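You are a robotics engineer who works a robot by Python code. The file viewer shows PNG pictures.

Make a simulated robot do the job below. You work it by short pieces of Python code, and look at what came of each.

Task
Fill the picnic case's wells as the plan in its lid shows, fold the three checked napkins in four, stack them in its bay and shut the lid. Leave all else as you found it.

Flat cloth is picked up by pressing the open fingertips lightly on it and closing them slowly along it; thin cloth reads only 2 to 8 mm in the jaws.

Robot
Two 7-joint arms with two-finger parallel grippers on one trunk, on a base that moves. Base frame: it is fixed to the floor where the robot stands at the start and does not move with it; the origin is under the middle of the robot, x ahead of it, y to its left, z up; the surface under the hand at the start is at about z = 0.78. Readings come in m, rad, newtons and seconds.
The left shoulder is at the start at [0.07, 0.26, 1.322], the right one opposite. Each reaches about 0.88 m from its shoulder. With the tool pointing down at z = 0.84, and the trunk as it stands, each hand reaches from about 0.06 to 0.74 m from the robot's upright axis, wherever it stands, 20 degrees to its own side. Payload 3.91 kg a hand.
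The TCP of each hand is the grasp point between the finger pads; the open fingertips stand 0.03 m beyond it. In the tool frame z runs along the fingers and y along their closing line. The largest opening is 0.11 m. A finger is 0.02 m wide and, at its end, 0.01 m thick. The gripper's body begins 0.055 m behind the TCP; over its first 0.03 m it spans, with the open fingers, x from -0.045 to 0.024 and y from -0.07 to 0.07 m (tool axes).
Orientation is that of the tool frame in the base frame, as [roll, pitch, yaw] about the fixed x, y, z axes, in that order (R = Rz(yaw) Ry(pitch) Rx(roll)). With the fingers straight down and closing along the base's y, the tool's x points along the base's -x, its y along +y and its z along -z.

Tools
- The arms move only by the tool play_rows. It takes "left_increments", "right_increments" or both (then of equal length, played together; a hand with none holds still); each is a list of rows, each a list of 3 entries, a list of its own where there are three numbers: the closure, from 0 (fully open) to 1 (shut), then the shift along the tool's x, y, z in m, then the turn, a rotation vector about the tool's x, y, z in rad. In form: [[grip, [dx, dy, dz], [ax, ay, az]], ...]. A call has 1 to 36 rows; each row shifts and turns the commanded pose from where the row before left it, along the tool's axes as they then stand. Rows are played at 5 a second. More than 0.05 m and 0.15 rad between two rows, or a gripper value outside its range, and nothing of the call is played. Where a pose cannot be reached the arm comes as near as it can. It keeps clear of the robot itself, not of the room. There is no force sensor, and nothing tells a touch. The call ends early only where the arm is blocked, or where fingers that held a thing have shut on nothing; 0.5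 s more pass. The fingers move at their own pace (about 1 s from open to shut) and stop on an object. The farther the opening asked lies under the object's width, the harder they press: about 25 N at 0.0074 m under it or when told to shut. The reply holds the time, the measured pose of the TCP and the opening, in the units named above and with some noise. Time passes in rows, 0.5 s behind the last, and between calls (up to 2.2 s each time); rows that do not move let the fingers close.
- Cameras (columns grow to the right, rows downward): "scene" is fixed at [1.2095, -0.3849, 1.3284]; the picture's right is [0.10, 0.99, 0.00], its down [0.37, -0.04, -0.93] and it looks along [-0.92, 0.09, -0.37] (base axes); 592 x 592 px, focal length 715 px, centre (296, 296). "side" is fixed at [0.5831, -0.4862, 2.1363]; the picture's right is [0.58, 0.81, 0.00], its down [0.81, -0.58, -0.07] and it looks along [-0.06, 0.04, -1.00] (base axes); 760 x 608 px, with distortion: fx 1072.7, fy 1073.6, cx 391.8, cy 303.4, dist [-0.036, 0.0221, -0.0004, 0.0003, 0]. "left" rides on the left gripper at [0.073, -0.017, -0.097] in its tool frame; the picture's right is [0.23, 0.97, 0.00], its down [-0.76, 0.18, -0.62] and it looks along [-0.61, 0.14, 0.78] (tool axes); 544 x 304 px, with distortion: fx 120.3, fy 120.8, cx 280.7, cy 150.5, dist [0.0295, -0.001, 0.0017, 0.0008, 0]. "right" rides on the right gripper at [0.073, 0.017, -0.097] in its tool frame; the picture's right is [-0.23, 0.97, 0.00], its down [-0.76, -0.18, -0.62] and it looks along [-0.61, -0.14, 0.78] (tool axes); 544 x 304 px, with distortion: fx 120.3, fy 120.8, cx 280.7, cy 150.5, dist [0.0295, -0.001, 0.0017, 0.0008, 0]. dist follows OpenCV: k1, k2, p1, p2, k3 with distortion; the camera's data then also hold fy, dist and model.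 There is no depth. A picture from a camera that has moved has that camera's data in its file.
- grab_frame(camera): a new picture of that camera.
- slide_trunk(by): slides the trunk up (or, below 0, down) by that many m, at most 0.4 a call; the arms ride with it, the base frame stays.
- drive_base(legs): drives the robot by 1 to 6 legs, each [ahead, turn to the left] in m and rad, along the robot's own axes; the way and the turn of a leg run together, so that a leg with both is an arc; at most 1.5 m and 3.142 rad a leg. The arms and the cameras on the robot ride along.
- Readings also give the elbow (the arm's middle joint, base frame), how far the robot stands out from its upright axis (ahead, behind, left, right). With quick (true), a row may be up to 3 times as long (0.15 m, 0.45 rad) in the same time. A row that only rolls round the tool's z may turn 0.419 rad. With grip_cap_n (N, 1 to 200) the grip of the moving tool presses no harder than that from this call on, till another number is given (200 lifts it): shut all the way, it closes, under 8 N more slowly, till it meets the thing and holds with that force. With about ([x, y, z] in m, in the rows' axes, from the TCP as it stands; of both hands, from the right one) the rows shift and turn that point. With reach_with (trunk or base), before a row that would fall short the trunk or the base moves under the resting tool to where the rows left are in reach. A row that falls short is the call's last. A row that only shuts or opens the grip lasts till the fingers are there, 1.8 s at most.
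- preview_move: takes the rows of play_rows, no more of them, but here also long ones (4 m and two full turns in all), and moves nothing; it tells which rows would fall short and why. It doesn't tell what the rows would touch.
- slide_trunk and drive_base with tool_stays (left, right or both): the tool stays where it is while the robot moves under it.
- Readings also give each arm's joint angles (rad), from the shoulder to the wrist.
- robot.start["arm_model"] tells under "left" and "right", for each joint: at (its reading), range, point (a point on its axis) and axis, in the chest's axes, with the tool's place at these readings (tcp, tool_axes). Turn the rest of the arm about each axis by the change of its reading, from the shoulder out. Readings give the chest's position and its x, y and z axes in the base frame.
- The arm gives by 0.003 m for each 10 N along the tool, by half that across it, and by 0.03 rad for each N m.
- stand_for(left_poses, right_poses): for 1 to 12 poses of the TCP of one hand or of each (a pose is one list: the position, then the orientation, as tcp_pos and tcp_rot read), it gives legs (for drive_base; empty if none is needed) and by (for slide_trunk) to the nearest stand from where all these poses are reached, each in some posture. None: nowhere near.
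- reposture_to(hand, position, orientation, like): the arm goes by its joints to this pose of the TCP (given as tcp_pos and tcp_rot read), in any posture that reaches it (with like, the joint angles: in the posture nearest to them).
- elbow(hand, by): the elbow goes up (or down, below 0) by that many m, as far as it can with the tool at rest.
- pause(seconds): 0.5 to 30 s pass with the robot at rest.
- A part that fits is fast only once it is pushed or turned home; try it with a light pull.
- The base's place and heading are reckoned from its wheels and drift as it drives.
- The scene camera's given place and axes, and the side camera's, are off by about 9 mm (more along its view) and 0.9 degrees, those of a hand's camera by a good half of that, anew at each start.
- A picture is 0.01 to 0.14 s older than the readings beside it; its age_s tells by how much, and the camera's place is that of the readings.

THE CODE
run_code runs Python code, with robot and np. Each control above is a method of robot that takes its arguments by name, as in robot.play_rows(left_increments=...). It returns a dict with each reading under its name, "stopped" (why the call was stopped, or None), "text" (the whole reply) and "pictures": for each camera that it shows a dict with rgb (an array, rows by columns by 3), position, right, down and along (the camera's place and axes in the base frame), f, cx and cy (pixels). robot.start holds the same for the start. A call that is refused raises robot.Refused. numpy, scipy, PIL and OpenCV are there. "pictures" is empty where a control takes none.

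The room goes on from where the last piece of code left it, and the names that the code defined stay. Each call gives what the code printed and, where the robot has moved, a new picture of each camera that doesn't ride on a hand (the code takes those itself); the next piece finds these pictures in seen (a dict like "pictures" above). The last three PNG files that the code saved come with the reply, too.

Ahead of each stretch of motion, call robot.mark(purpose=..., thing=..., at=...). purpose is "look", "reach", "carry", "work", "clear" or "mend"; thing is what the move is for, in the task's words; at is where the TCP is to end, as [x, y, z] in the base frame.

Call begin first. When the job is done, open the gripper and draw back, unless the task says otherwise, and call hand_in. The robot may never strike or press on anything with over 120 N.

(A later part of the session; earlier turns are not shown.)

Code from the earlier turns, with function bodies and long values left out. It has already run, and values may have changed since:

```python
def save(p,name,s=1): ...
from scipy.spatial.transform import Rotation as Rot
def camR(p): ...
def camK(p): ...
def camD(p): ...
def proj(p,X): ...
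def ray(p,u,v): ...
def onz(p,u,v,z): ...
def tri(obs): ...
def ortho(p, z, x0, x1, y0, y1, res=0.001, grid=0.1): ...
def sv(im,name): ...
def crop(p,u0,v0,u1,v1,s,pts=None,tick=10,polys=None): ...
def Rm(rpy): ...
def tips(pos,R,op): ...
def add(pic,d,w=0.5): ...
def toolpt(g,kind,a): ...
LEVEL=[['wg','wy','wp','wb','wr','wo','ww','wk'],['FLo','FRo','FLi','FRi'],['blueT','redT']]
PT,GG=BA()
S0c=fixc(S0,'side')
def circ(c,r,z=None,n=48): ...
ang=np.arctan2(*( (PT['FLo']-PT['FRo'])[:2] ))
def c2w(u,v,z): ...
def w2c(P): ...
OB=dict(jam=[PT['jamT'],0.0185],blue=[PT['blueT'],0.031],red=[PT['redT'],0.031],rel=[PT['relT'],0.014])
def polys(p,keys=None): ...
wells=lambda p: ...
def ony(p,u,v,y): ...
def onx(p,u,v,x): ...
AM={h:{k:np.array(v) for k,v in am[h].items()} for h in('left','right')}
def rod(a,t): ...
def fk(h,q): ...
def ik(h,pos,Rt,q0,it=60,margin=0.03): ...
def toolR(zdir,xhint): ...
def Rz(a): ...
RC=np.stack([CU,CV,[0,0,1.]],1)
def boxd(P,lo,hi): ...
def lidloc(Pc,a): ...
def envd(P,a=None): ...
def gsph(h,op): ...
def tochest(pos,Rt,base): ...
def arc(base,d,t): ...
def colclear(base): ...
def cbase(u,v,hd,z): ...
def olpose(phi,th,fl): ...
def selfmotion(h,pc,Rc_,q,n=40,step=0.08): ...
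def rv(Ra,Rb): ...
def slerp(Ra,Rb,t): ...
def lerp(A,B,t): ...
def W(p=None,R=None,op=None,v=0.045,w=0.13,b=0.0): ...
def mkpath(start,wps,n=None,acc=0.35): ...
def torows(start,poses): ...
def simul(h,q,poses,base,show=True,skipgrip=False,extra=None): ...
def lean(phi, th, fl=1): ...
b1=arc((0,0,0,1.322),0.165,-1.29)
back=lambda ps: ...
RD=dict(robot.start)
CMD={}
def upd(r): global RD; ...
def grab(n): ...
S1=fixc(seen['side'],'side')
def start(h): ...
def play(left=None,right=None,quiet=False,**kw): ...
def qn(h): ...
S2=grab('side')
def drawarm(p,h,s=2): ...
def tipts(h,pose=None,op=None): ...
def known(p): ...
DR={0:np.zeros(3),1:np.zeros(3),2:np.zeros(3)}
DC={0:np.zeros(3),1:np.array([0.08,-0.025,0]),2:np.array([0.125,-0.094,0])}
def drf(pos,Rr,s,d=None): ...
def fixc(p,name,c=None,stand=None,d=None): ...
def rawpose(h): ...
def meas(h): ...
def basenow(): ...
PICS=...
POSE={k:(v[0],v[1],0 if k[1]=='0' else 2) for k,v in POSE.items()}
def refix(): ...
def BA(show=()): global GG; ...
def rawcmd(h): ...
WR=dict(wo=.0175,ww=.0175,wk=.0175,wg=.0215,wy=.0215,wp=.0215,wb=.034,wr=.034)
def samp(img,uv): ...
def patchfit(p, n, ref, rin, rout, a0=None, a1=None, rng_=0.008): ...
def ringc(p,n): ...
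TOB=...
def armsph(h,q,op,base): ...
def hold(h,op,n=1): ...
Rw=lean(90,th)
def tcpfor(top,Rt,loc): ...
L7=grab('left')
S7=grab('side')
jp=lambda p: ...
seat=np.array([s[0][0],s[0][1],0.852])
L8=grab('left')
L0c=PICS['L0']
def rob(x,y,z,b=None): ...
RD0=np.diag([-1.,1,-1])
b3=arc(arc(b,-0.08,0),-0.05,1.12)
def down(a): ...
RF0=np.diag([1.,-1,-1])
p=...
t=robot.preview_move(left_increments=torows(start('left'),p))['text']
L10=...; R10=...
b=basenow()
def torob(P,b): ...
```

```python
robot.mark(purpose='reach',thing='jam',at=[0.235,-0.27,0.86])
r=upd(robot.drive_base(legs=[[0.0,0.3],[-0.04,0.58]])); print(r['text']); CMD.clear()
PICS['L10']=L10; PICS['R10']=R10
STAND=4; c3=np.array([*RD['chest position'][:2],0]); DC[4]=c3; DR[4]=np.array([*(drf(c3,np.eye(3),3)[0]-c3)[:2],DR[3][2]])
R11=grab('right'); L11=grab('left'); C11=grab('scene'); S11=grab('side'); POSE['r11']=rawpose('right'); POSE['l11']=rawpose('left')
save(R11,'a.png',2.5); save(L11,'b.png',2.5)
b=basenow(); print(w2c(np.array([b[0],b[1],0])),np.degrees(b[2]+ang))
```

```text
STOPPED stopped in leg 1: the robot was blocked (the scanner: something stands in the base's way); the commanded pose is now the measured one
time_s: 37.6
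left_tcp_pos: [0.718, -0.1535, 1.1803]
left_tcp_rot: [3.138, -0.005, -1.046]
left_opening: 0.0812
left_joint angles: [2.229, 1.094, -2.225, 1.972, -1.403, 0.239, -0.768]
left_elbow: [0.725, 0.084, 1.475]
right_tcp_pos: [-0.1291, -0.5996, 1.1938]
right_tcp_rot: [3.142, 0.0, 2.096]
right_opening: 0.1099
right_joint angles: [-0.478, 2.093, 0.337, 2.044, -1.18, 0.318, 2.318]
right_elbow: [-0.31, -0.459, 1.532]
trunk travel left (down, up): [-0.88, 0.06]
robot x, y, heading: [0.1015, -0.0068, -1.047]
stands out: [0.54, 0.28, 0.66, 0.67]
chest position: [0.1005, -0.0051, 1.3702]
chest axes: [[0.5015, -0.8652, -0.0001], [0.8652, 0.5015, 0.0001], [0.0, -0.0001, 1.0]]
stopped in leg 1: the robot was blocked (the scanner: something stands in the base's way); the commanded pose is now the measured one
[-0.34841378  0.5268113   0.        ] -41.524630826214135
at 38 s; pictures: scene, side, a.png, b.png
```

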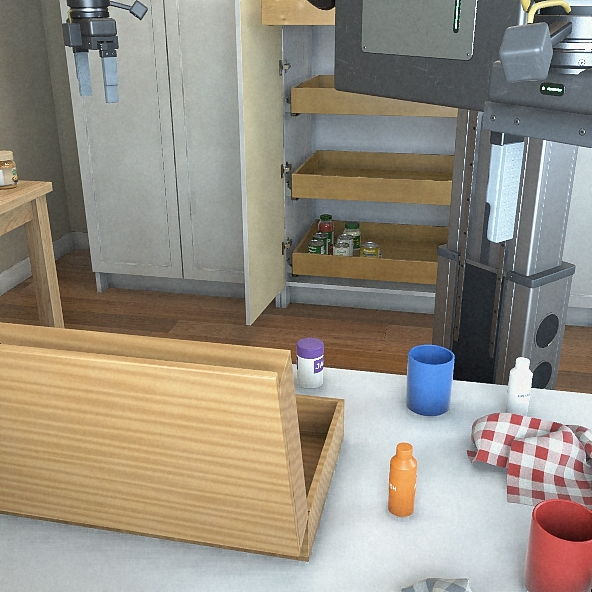

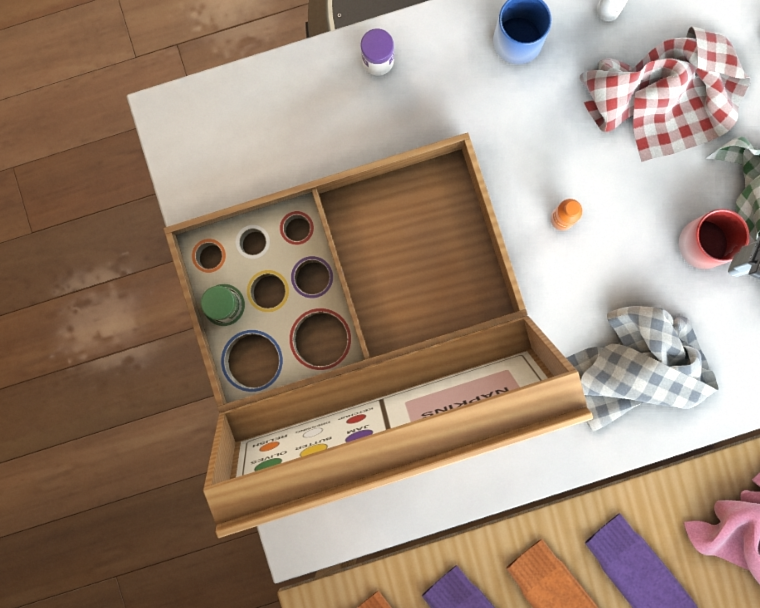

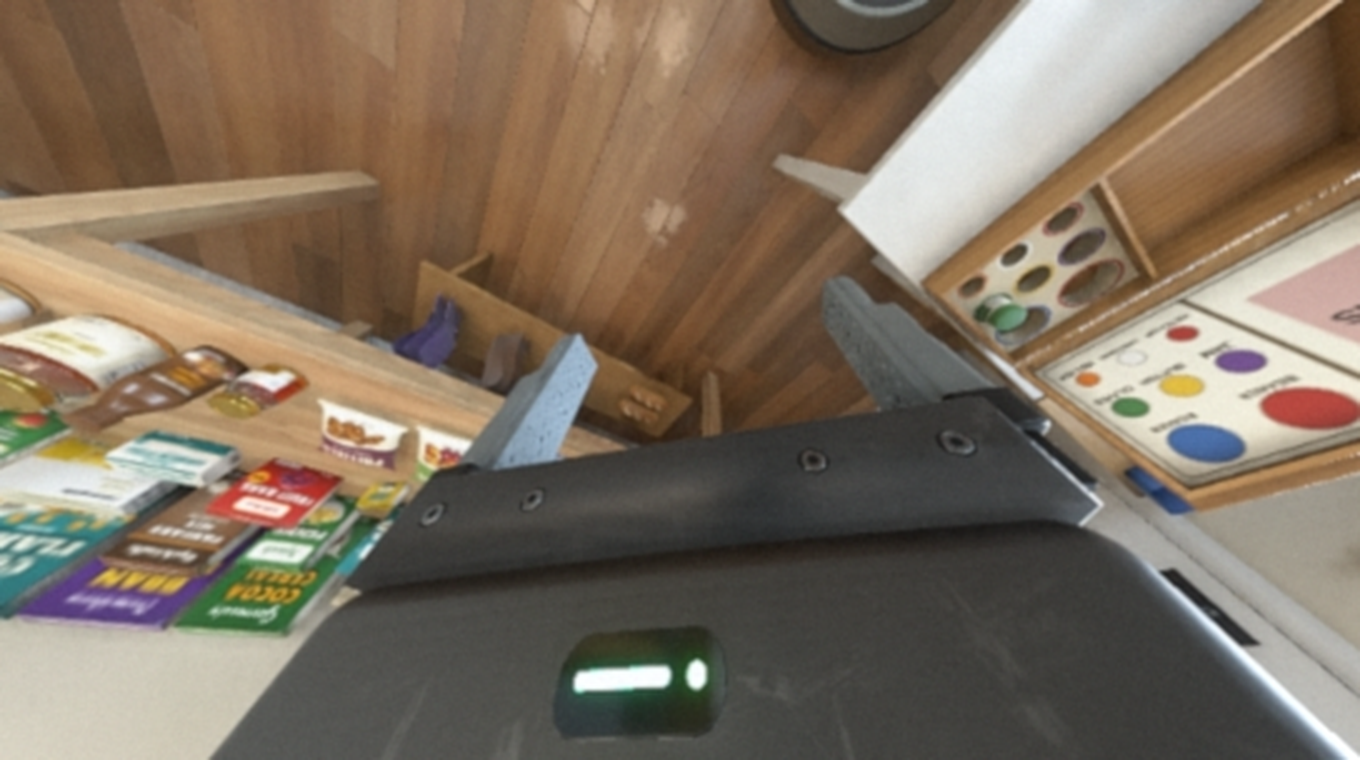

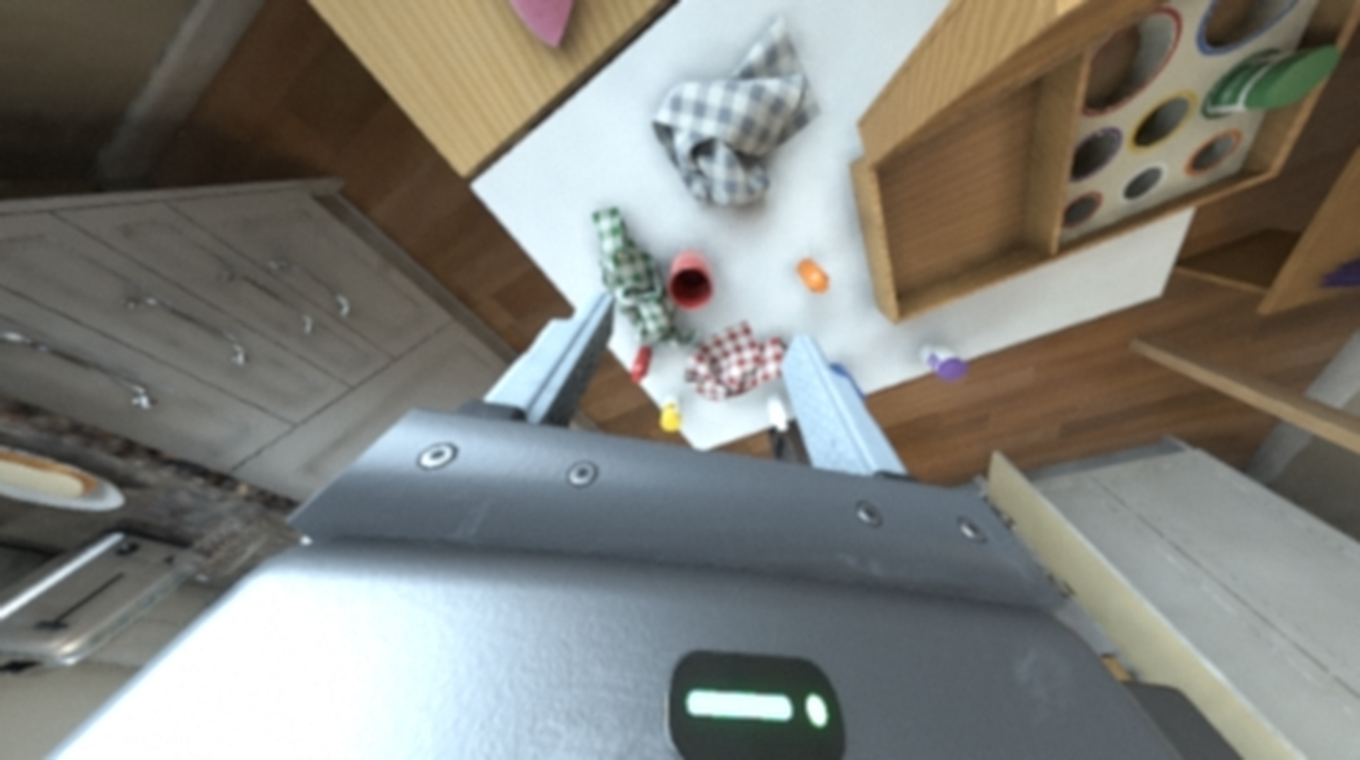

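```python
legs=[[0.09,-0.3],[0.0,0.45],[-0.13,0.75]]
bb=b
for d,t in legs:
    for k in range(4):
        bb=arc(bb,d/4,t/4); c=w2c(np.array([bb[0],bb[1],0])); print(np.round(c[:2],3),round(np.degrees(bb[2]+ang)),'leg %.3f col %.3f'%(np.hypot(c[0]+0.16,c[1]-0.779),colclear(bb)))
robot.mark(purpose='mend',thing='stand at the table',at=[0.235,-0.27,0.86])
r=upd(robot.drive_base(legs=legs)); print(r['text']); CMD.clear()
c3=np.array([*RD['chest position'][:2],0]); DC[4]=c3; DR[4]=np.array([*(drf(c3,np.eye(3),3)[0]-c3)[:2],DR[3][2]])
R11=grab('right'); L11=grab('left'); C11=grab('scene'); S11=grab('side'); POSE['r11']=rawpose('right'); POSE['l11']=rawpose('left')
save(R11,'a.png',2.5); save(L11,'b.png',2.5)
b=basenow(); print(w2c(np.array([b[0],b[1],0])),np.degrees(b[2]+ang))
```

```text
[-0.332  0.511] -46 leg 0.318 col 0.103
[-0.317  0.495] -50 leg 0.325 col 0.080
[-0.303  0.477] -54 leg 0.334 col 0.058
[-0.291  0.458] -59 leg 0.347 col 0.038
[-0.291  0.458] -52 leg 0.347 col 0.050
[-0.291  0.458] -46 leg 0.347 col 0.062
[-0.291  0.458] -39 leg 0.347 col 0.075
[-0.291  0.458] -33 leg 0.347 col 0.088
[-0.32   0.473] -22 leg 0.345 col 0.139
[-0.351  0.482] -11 leg 0.353 col 0.192
[-0.383  0.486] -1 leg 0.368 col 0.245
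[-0.415  0.483] 10 leg 0.391 col 0.259
time_s: 43.0
left_tcp_pos: [0.5158, 0.3729, 1.1806]
left_tcp_rot: [3.138, -0.005, -0.126]
left_opening: 0.0812
left_joint angles: [2.225, 1.096, -2.22, 1.972, -1.407, 0.237, -0.768]
left_elbow: [0.331, 0.523, 1.474]
right_tcp_pos: [0.3569, -0.5708, 1.1939]
right_tcp_rot: [3.142, 0.0, 3.014]
right_opening: 0.1099
right_joint angles: [-0.478, 2.094, 0.335, 2.044, -1.178, 0.318, 2.32]
right_elbow: [0.135, -0.629, 1.532]
trunk travel left (down, up): [-0.88, 0.06]
robot x, y, heading: [0.0248, -0.0266, -0.123]
stands out: [0.54, 0.28, 0.66, 0.67]
chest position: [0.0234, -0.0278, 1.3702]
chest axes: [[0.992, -0.1261, -0.0002], [0.1261, 0.992, 0.0001], [0.0002, -0.0002, 1.0]]
[-0.41442506  0.48096143  0.        ] 11.132886727660432
at 43 s; pictures: scene, side, a.png, b.png
```

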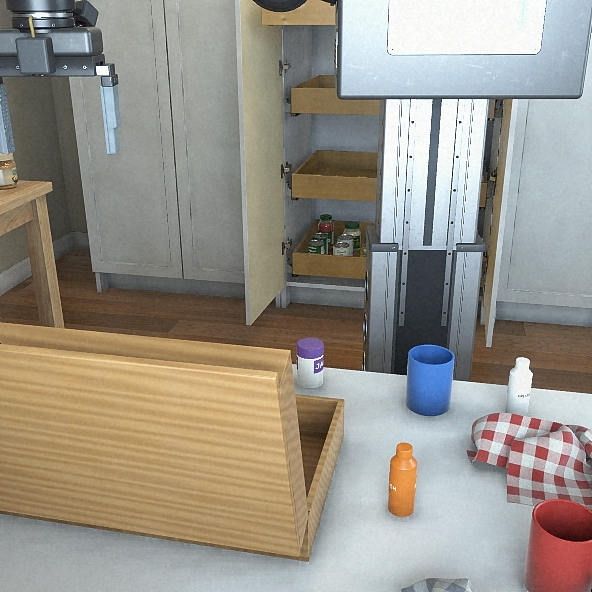

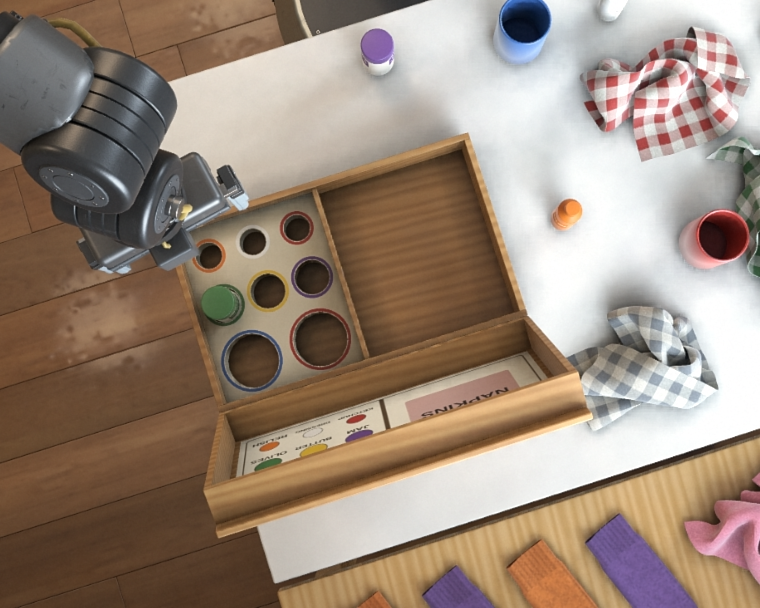

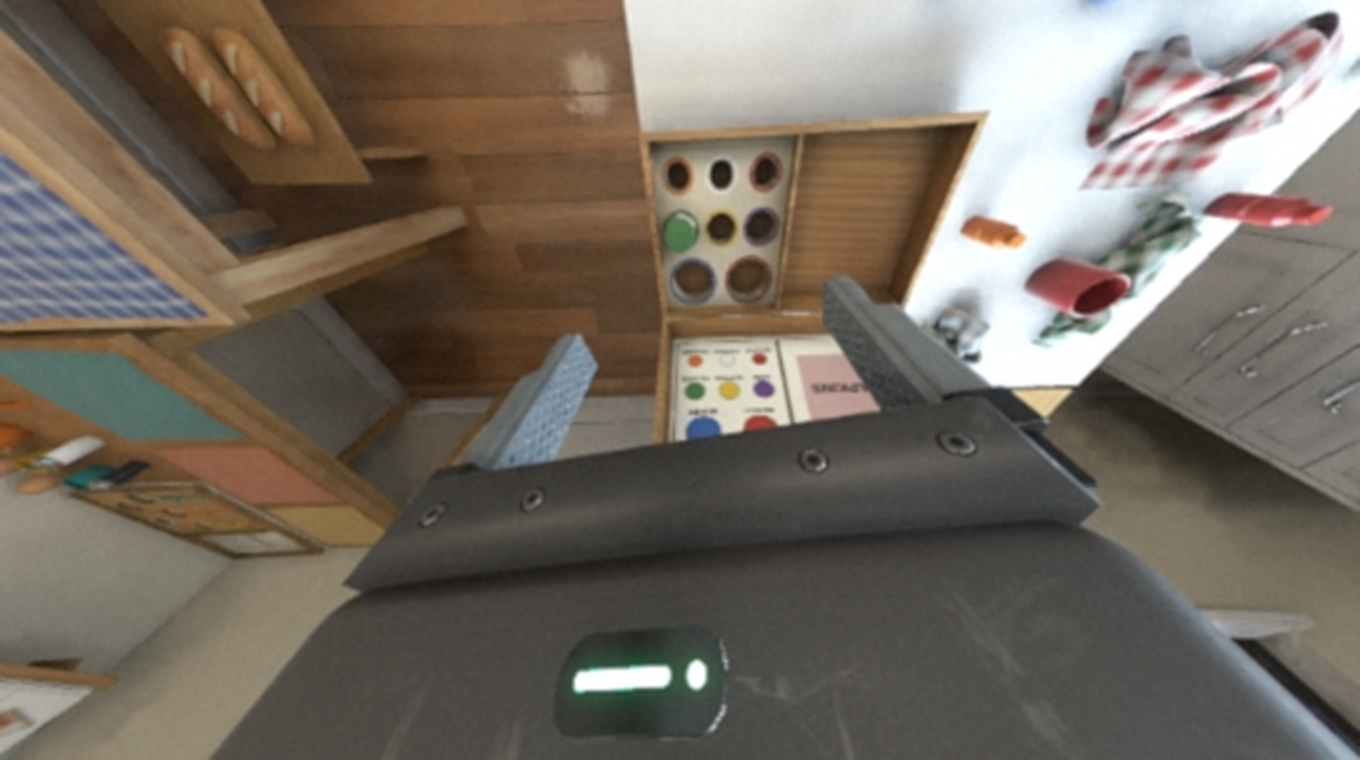

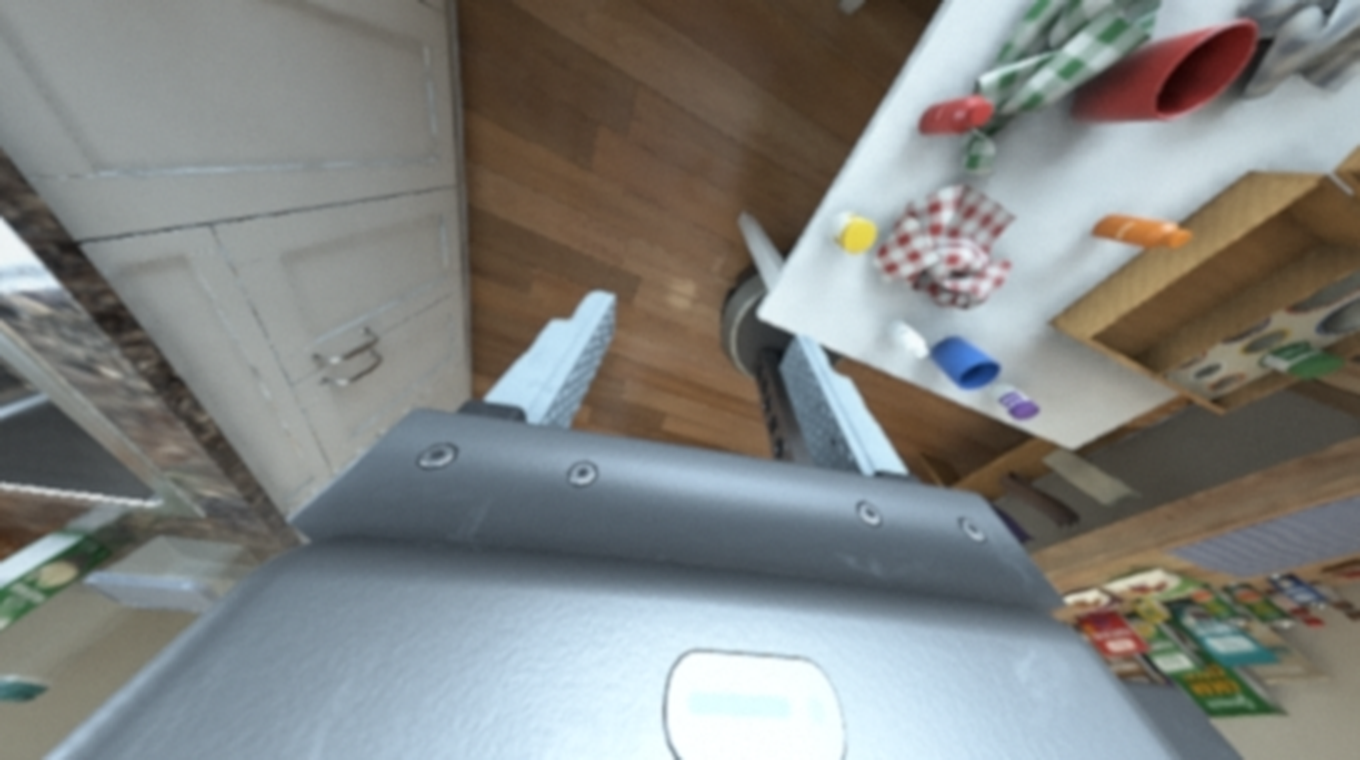

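```python
PICS.pop('L10');PICS.pop('R10'); DR.pop(3)
PICS.update(R11=R11,L11=L11,C11=C11,S11=S11,L7=L7,L8=L8,S7=S7)
for k,ns in dict(R11=['wo','ww','wk','wy','wp','wb','wr']).items():
    for n in ns:
        uv,dl,c=patchfit(PICS[k],n,PICS['S1'],WR[n]-0.0005,WR[n]+0.008,rng_=0.014); print(k,n,np.round(dl[:2]*1e3,1),round(c,2))
        if c<0.3: add(k,{n:uv},0.35)
sv(np.hstack([crop(C11,0,50,130,170,6,pts=proj(C11,tipts('right'))),crop(R11,320,30,450,150,6,pts=known(R11),polys=polys(R11))]),'a.png')
sv(crop(L11,295,20,500,190,7,pts=known(L11),polys=polys(L11)),'b.png')
```

```text
R11 wo [1.8 2. ] 0.03
R11 ww [2.7 2.8] 0.07
R11 wk [2.5 2.3] 0.03
R11 wy [3.7 1.9] 0.13
R11 wp [2.7 2.5] 0.02
R11 wb [2.  1.2] 0.08
R11 wr [1.7 1.2] 0.03
at 43 s; pictures: a.png, b.png
```

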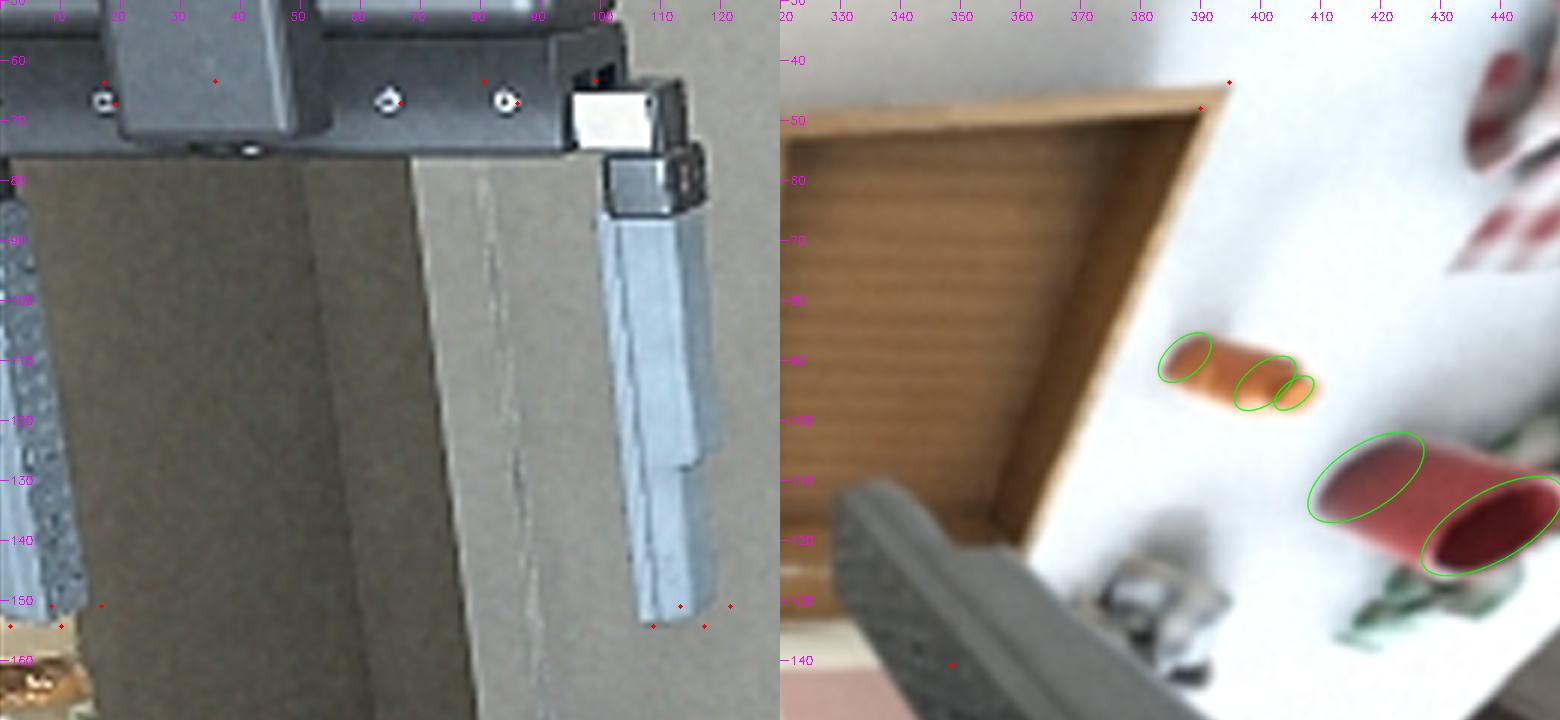

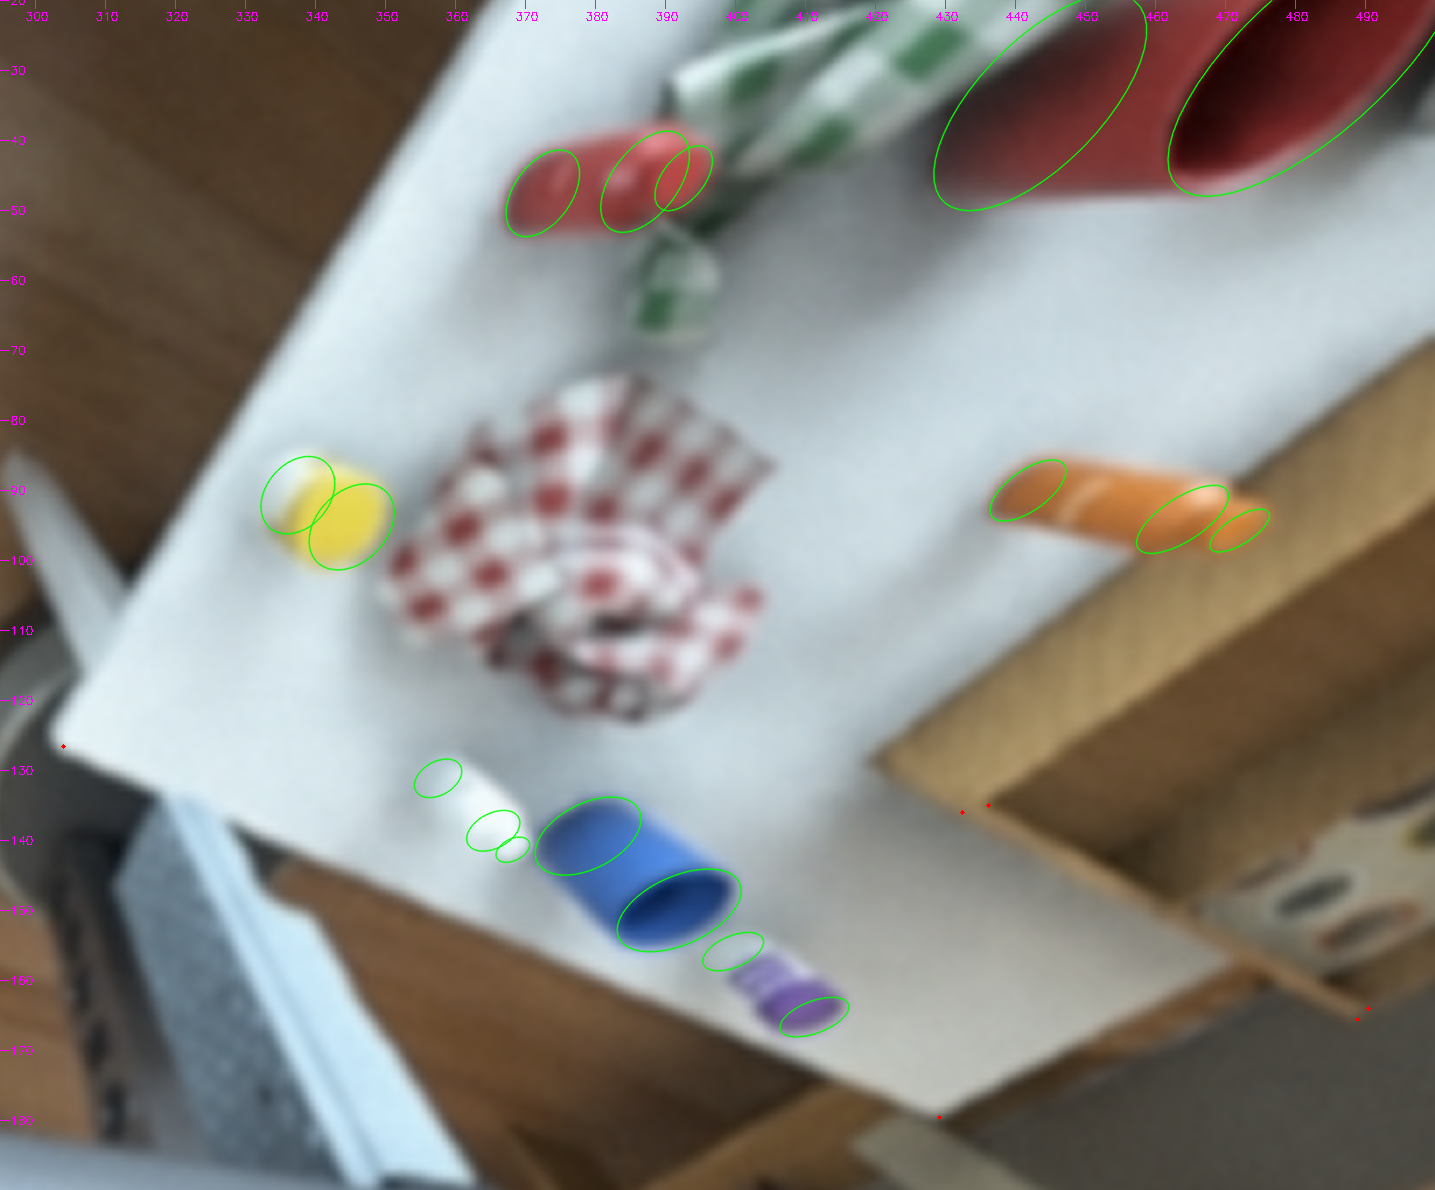

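```python
TOB+=[('C11','r11','scr',(0,-1,0),17.2,66.9,.4),('C11','r11','scr',(0,1,0),64.7,66.9,.4),('C11','r11','scr',(0,1,1),84.2,66.7,.4)]
POSE['l7']=(np.array([0.3855,-0.5936,0.8916]),None,2)
POSE.pop('l7')
add('R11',dict(FLo=(395.8,44.3),relT=(406.3,95.6),redT=(439.3,117.8,0.7),ketT=(526.5,85.5,1.5)),0.5)
add('L11',dict(jamT=(410.6,164.6),blueT=(391.5,149.3),relT=(471.8,95.3),tFR=(429,179.8),FRo=(488.3,165.6),nc1=(406.3,86.3,0.7),butT=(343.7,94.8),ketT=(392.3,44.5),dreT=(367.6,140.7,0.8)),0.5)
add('L0',dict(butT=(334.6,113),ketT=(308.2,140.8,0.7)),0.5); add('C0',dict(dreT=(522.6,360)))
LEVEL[-1]=['jamT','oliT','butT']; LEVEL.append(['relT','ketT','dreT'])
BA(['jamT','blueT','redT','relT','butT','ketT','dreT','wp'])
for k,n in dict(jam='jamT',blue='blueT',red='redT',rel='relT',butter='butT',ketch='ketT',dress='dreT').items(): OB[k][0]=PT[n].copy()
def allik(h,pos,Rt,base,n=40,seed=0):
    rg=np.random.default_rng(seed); lo,hi=AM[h]['range'].T; out=[]; pc,Rc_=tochest(pos,Rt,base)
    for i in range(n):
        q,e=ik(h,pc,Rc_,rg.uniform(lo,hi)*0.8+0.2*(lo+hi)/2,it=50)
        if e<1e-3: out.append((min((q-lo).min(),(hi-q).min()),q))
    return sorted(out,key=lambda x:-x[0])
b=basenow()
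for nm,P in [('jam',OB['jam'][0]),('wp',PT['wp']),('blue',OB['blue'][0]),('wb',PT['wb']),('dress',OB['dress'][0]),('rel',OB['rel'][0]),('wo',PT['wo'])]:
    for zt in (1.37,1.25):
        s=allik('right',np.array([P[0],P[1],0.87]),down(-90),(*b[:3],zt),25)
        print(nm,zt,len(s),[(round(m,2),list(np.round(q,1))) for m,q in s[:1]])
```

```text
side [-0.003  -0.001   0.0039 -0.004  -0.0051 -0.0016] [0.0019 0.0022 0.0015 0.0018 0.0015 0.0015]
scene [ 0.0012 -0.0036  0.0196 -0.013  -0.0056  0.0032] [0.0022 0.0022 0.0008 0.0026 0.0026 0.0009]
left [ 0.0006  0.0012  0.0062  0.0126 -0.0078 -0.0004] [0.0002 0.0006 0.0007 0.0013 0.0007 0.001 ]
right [0.0024 0.0029 0.0053 0.0003 0.0032 0.0003] [0.0002 0.0006 0.0007 0.0021 0.0012 0.0013]
drift 1 [-0.0021  0.001   0.0059] [0.0012 0.0009 0.0022]
drift 2 [-0.0009  0.0027  0.0041] [0.0009 0.0009 0.0019]
drift 4 [-0.0031  0.0003  0.0038] [0.0008 0.0007 0.0017]
g [ 0.0096  0.0558  0.0097  0.0293  0.0252  0.0459 -0.0652 -0.0246  0.0237] rms 0.4950639967102363
jamT [ 0.2344 -0.2695  0.8475] [-0.1368  0.3149  0.8475]
blueT [ 0.3184 -0.1082  0.8628] [-0.1071  0.4944  0.8628]
redT [ 0.6673 -0.0725  0.8629] [0.2134 0.6368 0.8629]
relT [ 0.5373 -0.1991  0.8645] [0.1292 0.476  0.8645]
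butT [0.5033 0.1677 0.8474] [-0.0172  0.8141  0.8474]
ketT [0.628  0.1086 0.8645] [0.1198 0.7967 0.8645]
dreT [0.3519 0.0111 0.8644] [-0.1123  0.6182  0.8644]
wp [ 0.4172 -0.5003  0.8157] [0.1087 0.1524 0.8157]
jam 1.37 14 [(np.float64(0.18), [np.float64(-0.4), np.float64(-0.2), np.float64(0.1), np.float64(2.2), np.float64(-0.5), np.float64(-1.8), np.float64(2.1)])]
jam 1.25 0 []
wp 1.37 15 [(np.float64(0.29), [np.float64(1.4), np.float64(0.8), np.float64(-2.3), np.float64(1.6), np.float64(-0.8), np.float64(-0.1), np.float64(-2.2)])]
wp 1.25 9 [(np.float64(0.26), [np.float64(1.5), np.float64(1.0), np.float64(-1.9), np.float64(1.8), np.float64(-1.2), np.float64(-0.1), np.float64(-2.2)])]
blue 1.37 11 [(np.float64(0.31), [np.float64(1.3), np.float64(-0.1), np.float64(-2.3), np.float64(1.9), np.float64(-1.0), np.float64(-0.4), np.float64(-1.0)])]
blue 1.25 6 [(np.float64(0.27), [np.float64(1.7), np.float64(-0.1), np.float64(-2.2), np.float64(2.2), np.float64(-1.0), np.float64(-0.3), np.float64(-0.7)])]
wb 1.37 16 [(np.float64(0.36), [np.float64(1.4), np.float64(0.8), np.float64(-2.2), np.float64(1.1), np.float64(-0.8), np.float64(0.2), np.float64(-2.6)])]
wb 1.25 9 [(np.float64(0.42), [np.float64(1.6), np.float64(0.1), np.float64(2.1), np.float64(1.4), np.float64(1.0), np.float64(0.1), np.float64(-1.3)])]
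dress 1.37 11 [(np.float64(0.14), [np.float64(1.1), np.float64(-0.2), np.float64(-1.9), np.float64(1.4), np.float64(-1.3), np.float64(-0.4), np.float64(-1.2)])]
dress 1.25 5 [(np.float64(0.11), [np.float64(1.4), np.float64(-0.3), np.float64(-1.9), np.float64(1.8), np.float64(-1.4), np.float64(-0.2), np.float64(-0.9)])]
rel 1.37 11 [(np.float64(0.34), [np.float64(1.2), np.float64(0.1), np.float64(-1.9), np.float64(1.2), np.float64(-1.1), np.float64(-0.2), np.float64(-1.9)])]
rel 1.25 4 [(np.float64(0.1), [np.float64(1.4), np.float64(0.2), np.float64(-1.7), np.float64(1.4), np.float64(-1.4), np.float64(-0.1), np.float64(-1.7)])]
wo 1.37 14 [(np.float64(0.39), [np.float64(1.3), np.float64(0.1), np.float64(2.2), np.float64(1.6), np.float64(1.0), np.float64(-0.3), np.float64(-1.6)])]
wo 1.25 12 [(np.float64(0.31), [np.float64(1.5), np.float64(1.4), np.float64(-2.0), np.float64(1.9), np.float64(-1.2), np.float64(-0.1), np.float64(-2.4)])]
at 43 s; pictures: none, as the robot has not moved
```

```python
np.set_printoptions(suppress=True,linewidth=160)
def prev(left=None,right=None,every=1):
    kw={}
    for h,p in(('left',left),('right',right)):
        if p is not None: kw[h+'_increments']=torows(start(h),p[every-1::every]+([p[-1]] if len(p)%every else []))
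    try: return robot.preview_move(**kw)['text']
    except robot.Refused as e: return 'REFUSED '+str(e)
def xy(P,z): return np.array([P[0],P[1],z])
J=OB['jam'][0]
for a in (0,45,90,135):
    pa=mkpath(start('right'),[W(xy(J,0.93),down(a),0.07)])
    pb=mkpath(pa[-1],[W(xy(J,0.856))]); pc=mkpath(pb[-1],[W(xy(J,0.96),b=0.04),W(xy(PT['wp'],0.96),down(90),b=0.04),W(xy(PT['wp'],0.864))])
    print(a,len(pa),len(pb),len(pc),prev(right=pa+pb+pc))
    for m,q in allik('right',xy(J,0.9),down(a),b,25)[:3]: print('   ',round(m,2),np.round(q,2))
```

```text
0 12 4 18 right hand would fall short: row 7, 8, 9, 10, 11, 12, 14, 15, 16, 18, 19, 32, 33, 34 (row 7: joint 2, 4, 7 at its end (1 is at the shoulder); short by 0.022 m and 0.017 rad; another posture of the arm reaches the last pose; with reach_with the robot looks for a place from which the rows are in reach)
    0.08 [-0.41 -0.31  0.21  2.34 -0.59 -1.92  0.43]
    0.08 [-0.43 -0.14  0.02  2.34 -0.34 -1.93  0.44]
    0.07 [-0.4  -0.33  0.24  2.34 -0.62 -1.92  0.43]
45 12 4 13 right hand would fall short: row 8, 9, 10, 11, 12, 13, 14, 15, 16, 18, 19, 28, 29 (row 8: joint 1, 2, 4 at its end (1 is at the shoulder); short by 0.034 m and 0.052 rad; another posture of the arm reaches the last pose; with reach_with the robot looks for a place from which the rows are in reach)
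    0.09 [-0.09  0.56 -0.94  2.34  0.77 -1.92 -0.3 ]
    0.09 [ 1.09  0.48 -2.03  2.34 -1.38 -0.78  2.87]
    0.08 [-0.39  0.15 -0.29  2.34  0.07 -1.93 -0.33]
90 13 4 13 right hand would fall short: row 8, 9, 10, 11, 12, 13, 14, 15, 16, 17, 19, 20 (row 8: joint 1, 2, 4 at its end (1 is at the shoulder); short by 0.006 m and 0.017 rad; another posture of the arm reaches the last pose; with reach_with the robot looks for a place from which the rows are in reach)
    0.08 [-0.31  0.32 -0.51  2.34  0.33 -1.93 -1.1 ]
    0.07 [ 1.09  0.49 -2.02  2.34 -1.39 -0.78  2.08]
    0.06 [-0.4  -0.34  0.25  2.34 -0.63 -1.92 -1.15]
135 19 4 13 right hand would fall short: row 12, 13, 14, 15, 16, 17, 18, 19, 20, 21, 22, 23, 25, 26 (row 12: joint 1, 2, 4 at its end (1 is at the shoulder); short by 0.009 m and 0.035 rad; another posture of the arm reaches the last pose; with reach_with the robot looks for a place from which the rows are in reach)
    0.17 [ 1.23  0.4  -2.25  2.34 -1.16 -0.78  1.29]
    0.11 [ 1.11  0.48 -2.05  2.34 -1.36 -0.78  1.3 ]
    0.08 [-0.15  0.51 -0.83  2.34  0.66 -1.92 -1.87]
at 43 s; pictures: scene, side
```

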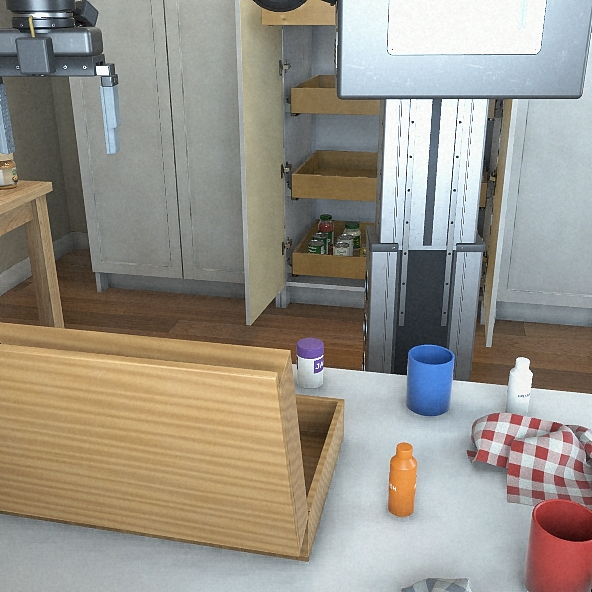

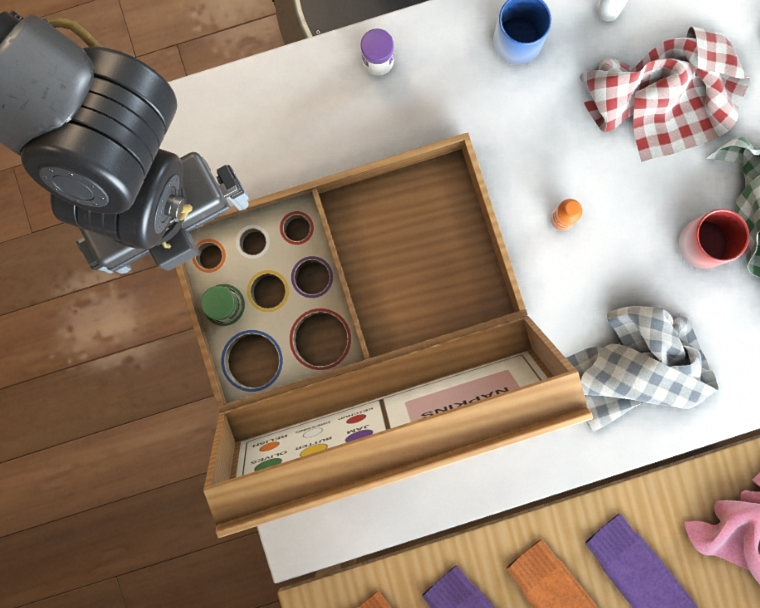

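```python
def toodom(p,Rt):
    d=DR[STAND]; B=Rz(-d[2]); return B@(np.array(p)-DC[STAND]-[d[0],d[1],0])+DC[STAND],B@Rt
def repost(h,p,Rt,like=None):
    po,Ro=toodom(p,Rt); kw={} if like is None else dict(like=[float(x) for x in like])
    r=upd(robot.reposture_to(hand=h,position=[float(x) for x in po],orientation=[float(x) for x in Rot.from_matrix(Ro).as_euler('xyz')],**kw))
    op=start(h)[2]; CMD.pop(h,None); m=meas(h); CMD[h]=(m[0],m[1],op)
    print(h,np.round(w2c(m[0]),4),np.round((m[0]-p)*1e3,1),np.round(rv(Rt,m[1]),3),RD[h+'_joint angles'],RD['chest position'],RD['time_s']); return r
bb=(*b[:3],1.425); tgt=xy(J,0.95); Rj=down(110)
q,e=ik('right',*tochest(tgt,Rj,bb),[1.25,0.45,-2.25,2.3,-1.1,-0.7,1.6]); print(np.round(q,2),e)
for t in np.linspace(0,1,7):
    P,r_=armsph('right',qn('right')*(1-t)+q*t,0.11,bb); print(np.round(w2c(P[0]),2),np.round((envd(P)-r_[:,None]).min(0),2))
if e<1e-3:
    robot.mark(purpose='reach',thing='jam',at=[float(x) for x in xy(J,0.856)])
    upd(robot.slide_trunk(by=0.055)); CMD.clear()
    repost('right',tgt,Rj,q)
    R12=grab('right'); OB['jam'][1]=0.02
    sv(crop(R12,200,60,370,190,8,polys=polys(R12,['jam'])),'a.png')
```

```text
[ 1.23  0.4  -2.27  2.33 -1.13 -0.79  1.7 ] 0.000142199783749093
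[0.06 0.13 1.23] [0.27 0.38 0.44]
[0.   0.08 1.14] [0.3  0.28 0.34]
[-0.07  0.13  1.04] [0.31 0.17 0.23]
[-0.13  0.24  0.98] [0.31 0.12 0.15]
[-0.19  0.33  0.95] [0.3  0.12 0.12]
[-0.23  0.35  0.94] [0.3  0.12 0.12]
[-0.19  0.3   0.93] [0.28 0.11 0.14]
right [-0.1368  0.3146  0.95  ] [-0.1 -0.3  0. ] [-0.002 -0.004  0.001] [1.211, 0.424, -2.232, 2.327, -1.155, -0.784, 1.689] [0.0232, -0.0276, 1.4251] 48.9
at 49 s; pictures: scene, side, a.png
```

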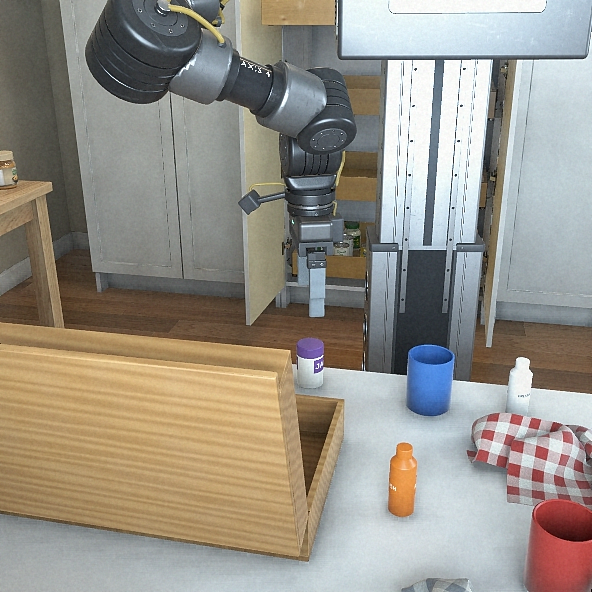

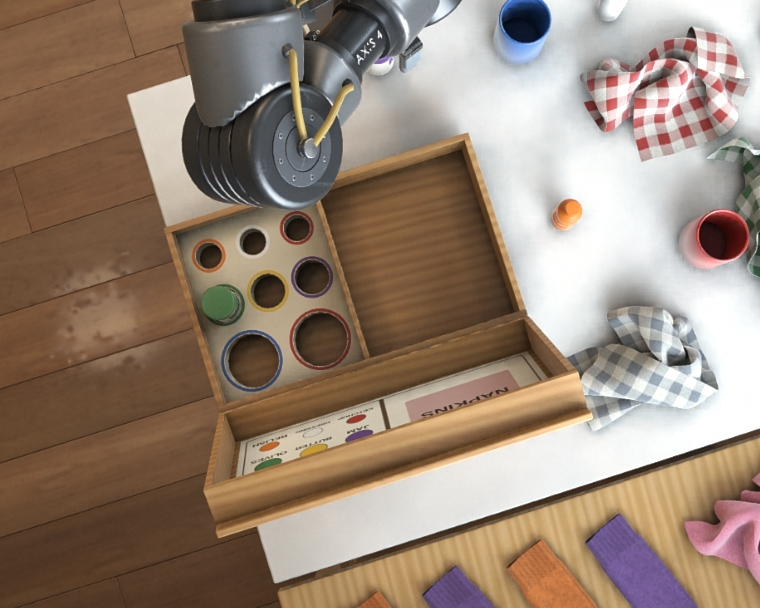

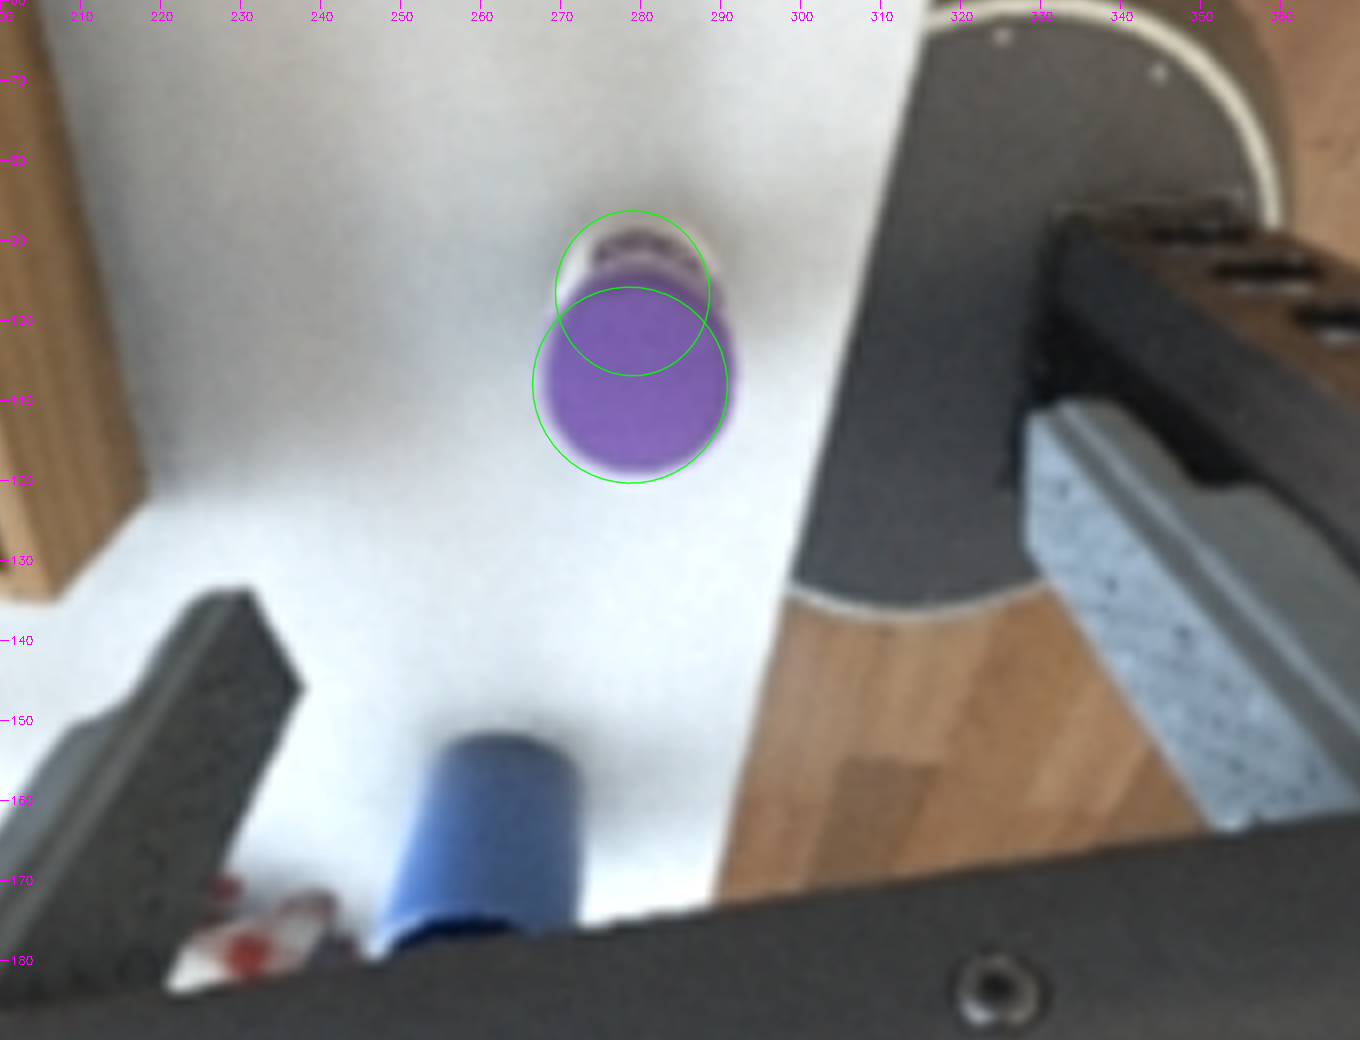

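```python
PICS['R12']=R12; add('R12',dict(jamT=(279.9,107.0)),0.3); BA(['jamT'])
OB['jam'][0]=PT['jamT'].copy(); J=OB['jam'][0]
HT=dict(jam=.0685,butter=.0685,blue=.0835,red=.0835,rel=.085,ketch=.085,dress=.085); RB=dict(jam=.0188,butter=.0188,blue=.0303,red=.0303,rel=.0143,ketch=.0143,dress=.0143)
RT=dict(jam=.0198,butter=.0198,blue=.0308,red=.0308,rel=.009,ketch=.009,dress=.009); GD=dict(jam=.022,butter=.022,blue=.024,red=.024,rel=.037,ketch=.037,dress=.037)
WELL=dict(jam='wp',butter='wy',blue='wb',red='wr',rel='wo',ketch='wk',dress='ww'); NAME=dict(jam='jam',butter='butter',blue='blue beaker',red='red beaker',rel='relish',ketch='ketchup',dress='dressing')
def opoly(p,nm,top):
    o=[proj(p,circ(top,RT[nm])),proj(p,circ(top,RB[nm],top[2]-HT[nm]))]
    if RT[nm]<0.01: o.append(proj(p,circ(top,RB[nm],top[2]-0.0205)))
    return o
def grasppos(nm,top,Rt): return np.array([top[0],top[1],top[2]-GD[nm]+0.012])-0.018*Rt[:,2]
def fl(P): return [float(x) for x in P]
def pickcarry(nm,top,Rg,Rw,h='right',zc=0.955):
    global LOC,PG,PH
    g=grasppos(nm,top,Rg); op=2*RB[nm]+0.024
    robot.mark(purpose='reach',thing=NAME[nm],at=fl(g))
    p=mkpath(start(h),[W(g-0.035*Rg[:,2],Rg,op,b=0.02,v=0.035),W(g,v=0.02)] if np.linalg.norm(start(h)[0]-g)>0.06 else [W(g,Rg,op,v=0.02)])+[(g,Rg,0.0)]
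    r=play(**{h:p},grip_cap_n=25); m=meas(h); PG=grab(h)
    if r['stopped'] or abs(m[2]-2*RB[nm])>0.005: print('bad grasp'); return
    LOC=m[1].T@(top-m[0]); LOC[1]=0
    hov=tcpfor(xy(PT[WELL[nm]],0.8155+HT[nm]+0.008),Rw,LOC)
    robot.mark(purpose='carry',thing=NAME[nm],at=fl(hov-[0,0,0.036]))
    p=mkpath(start(h),[W(xy(g,zc+0.01),b=0.05),W(xy(hov,zc+0.02),Rw,b=0.04),W(hov,v=0.025)])
    simul(h,qn(h),p,basenow(),show=False); t=prev(**{h:p})
    if 'every' not in t: print(t); return
    play(**{h:p}); showhover(nm,h)
def showhover(nm,h='right'):
    global PH
    PH=grab(h); m=meas(h); top=m[0]+m[1]@LOC; w=PT[WELL[nm]]
    for n in WR:
        if n not in FULL:
            uv=proj(PH,PT[n])
            if 20<uv[0]<520 and 15<uv[1]<150 and n!=WELL[nm]:
                uv,dl,c=patchfit(PH,n,PICS['S1'],WR[n]-0.0005,WR[n]+0.008,rng_=0.004); print(n,'shift u,v mm',np.round(RC.T@dl*1e3,1)[:2],round(c,2))
    print('top-well u,v mm',np.round(RC.T@(top-w)*1e3,1))
    ring=[proj(PH,circ(PT[n],WR[n]+0.004)) for n in WR]
    sv(crop(PH,215,65,345,185,10,polys=opoly(PH,nm,top)+ring),'a.png')
FULL={'wg'}
pickcarry('jam',J,down(110),down(90))
```

```text
side [-0.0035 -0.0011  0.0032 -0.0044 -0.0048 -0.0021] [0.0019 0.0022 0.0015 0.0018 0.0015 0.0014]
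scene [ 0.0024 -0.0053  0.0193 -0.0153 -0.007   0.0032] [0.0022 0.0022 0.0008 0.0026 0.0026 0.0009]
left [ 0.0005  0.0013  0.0063  0.0126 -0.008  -0.0006] [0.0002 0.0006 0.0007 0.0012 0.0007 0.0009]
right [ 0.0024  0.003   0.0054 -0.0001  0.0028 -0.0008] [0.0002 0.0006 0.0007 0.0019 0.0012 0.0012]
drift 1 [-0.0018  0.0009  0.006 ] [0.0012 0.0009 0.0022]
drift 2 [-0.0006  0.0024  0.0042] [0.0009 0.0009 0.0019]
drift 4 [-0.0022  0.001   0.0026] [0.0008 0.0007 0.0016]
g [ 0.0096  0.0558  0.0097  0.0294  0.0252  0.0459 -0.0652 -0.0248  0.0236] rms 0.5208412356972763
jamT [ 0.2332 -0.2703  0.8457] [-0.1377  0.3139  0.8457]
right at [ 0.234  -0.2709  0.8532] case [-0.1367  0.3135  0.8532] err mm [ 0.8 -0.6 -0.5] rot [ 0.002  0.004 -0.001] op 0.0394 q [0.953, 0.52, -2.14, 1.998, -0.915, -0.834, 1.192] elbow [-0.    0.12  1.21] chest z 1.4252
right n=13 maxerr 0.0001 dq 0.21 lid 0.089 case 0.029 table 0.057 arm 0.132 jm 0.18
right at [ 0.4179 -0.5012  0.9003] case [0.1097 0.1518 0.9003] err mm [0.7 0.2 0.8] rot [0.007 0.002 0.002] op 0.0394 q [1.234, 0.867, -2.032, 1.508, -0.836, -0.18, 0.82] elbow [-0.    0.02  1.32] chest z 1.4259
ww shift u,v mm [-1.8  1.5] 0.07
wk shift u,v mm [-1.5  1.6] 0.04
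wy shift u,v mm [-1.   1.1] 0.37
wb shift u,v mm [-1.7  1.6] 0.65
wr shift u,v mm [-1.2  1.7] 0.13
top-well u,v mm [ 0.6  0.4 77.3]
at 54 s; pictures: scene, side, a.png
```

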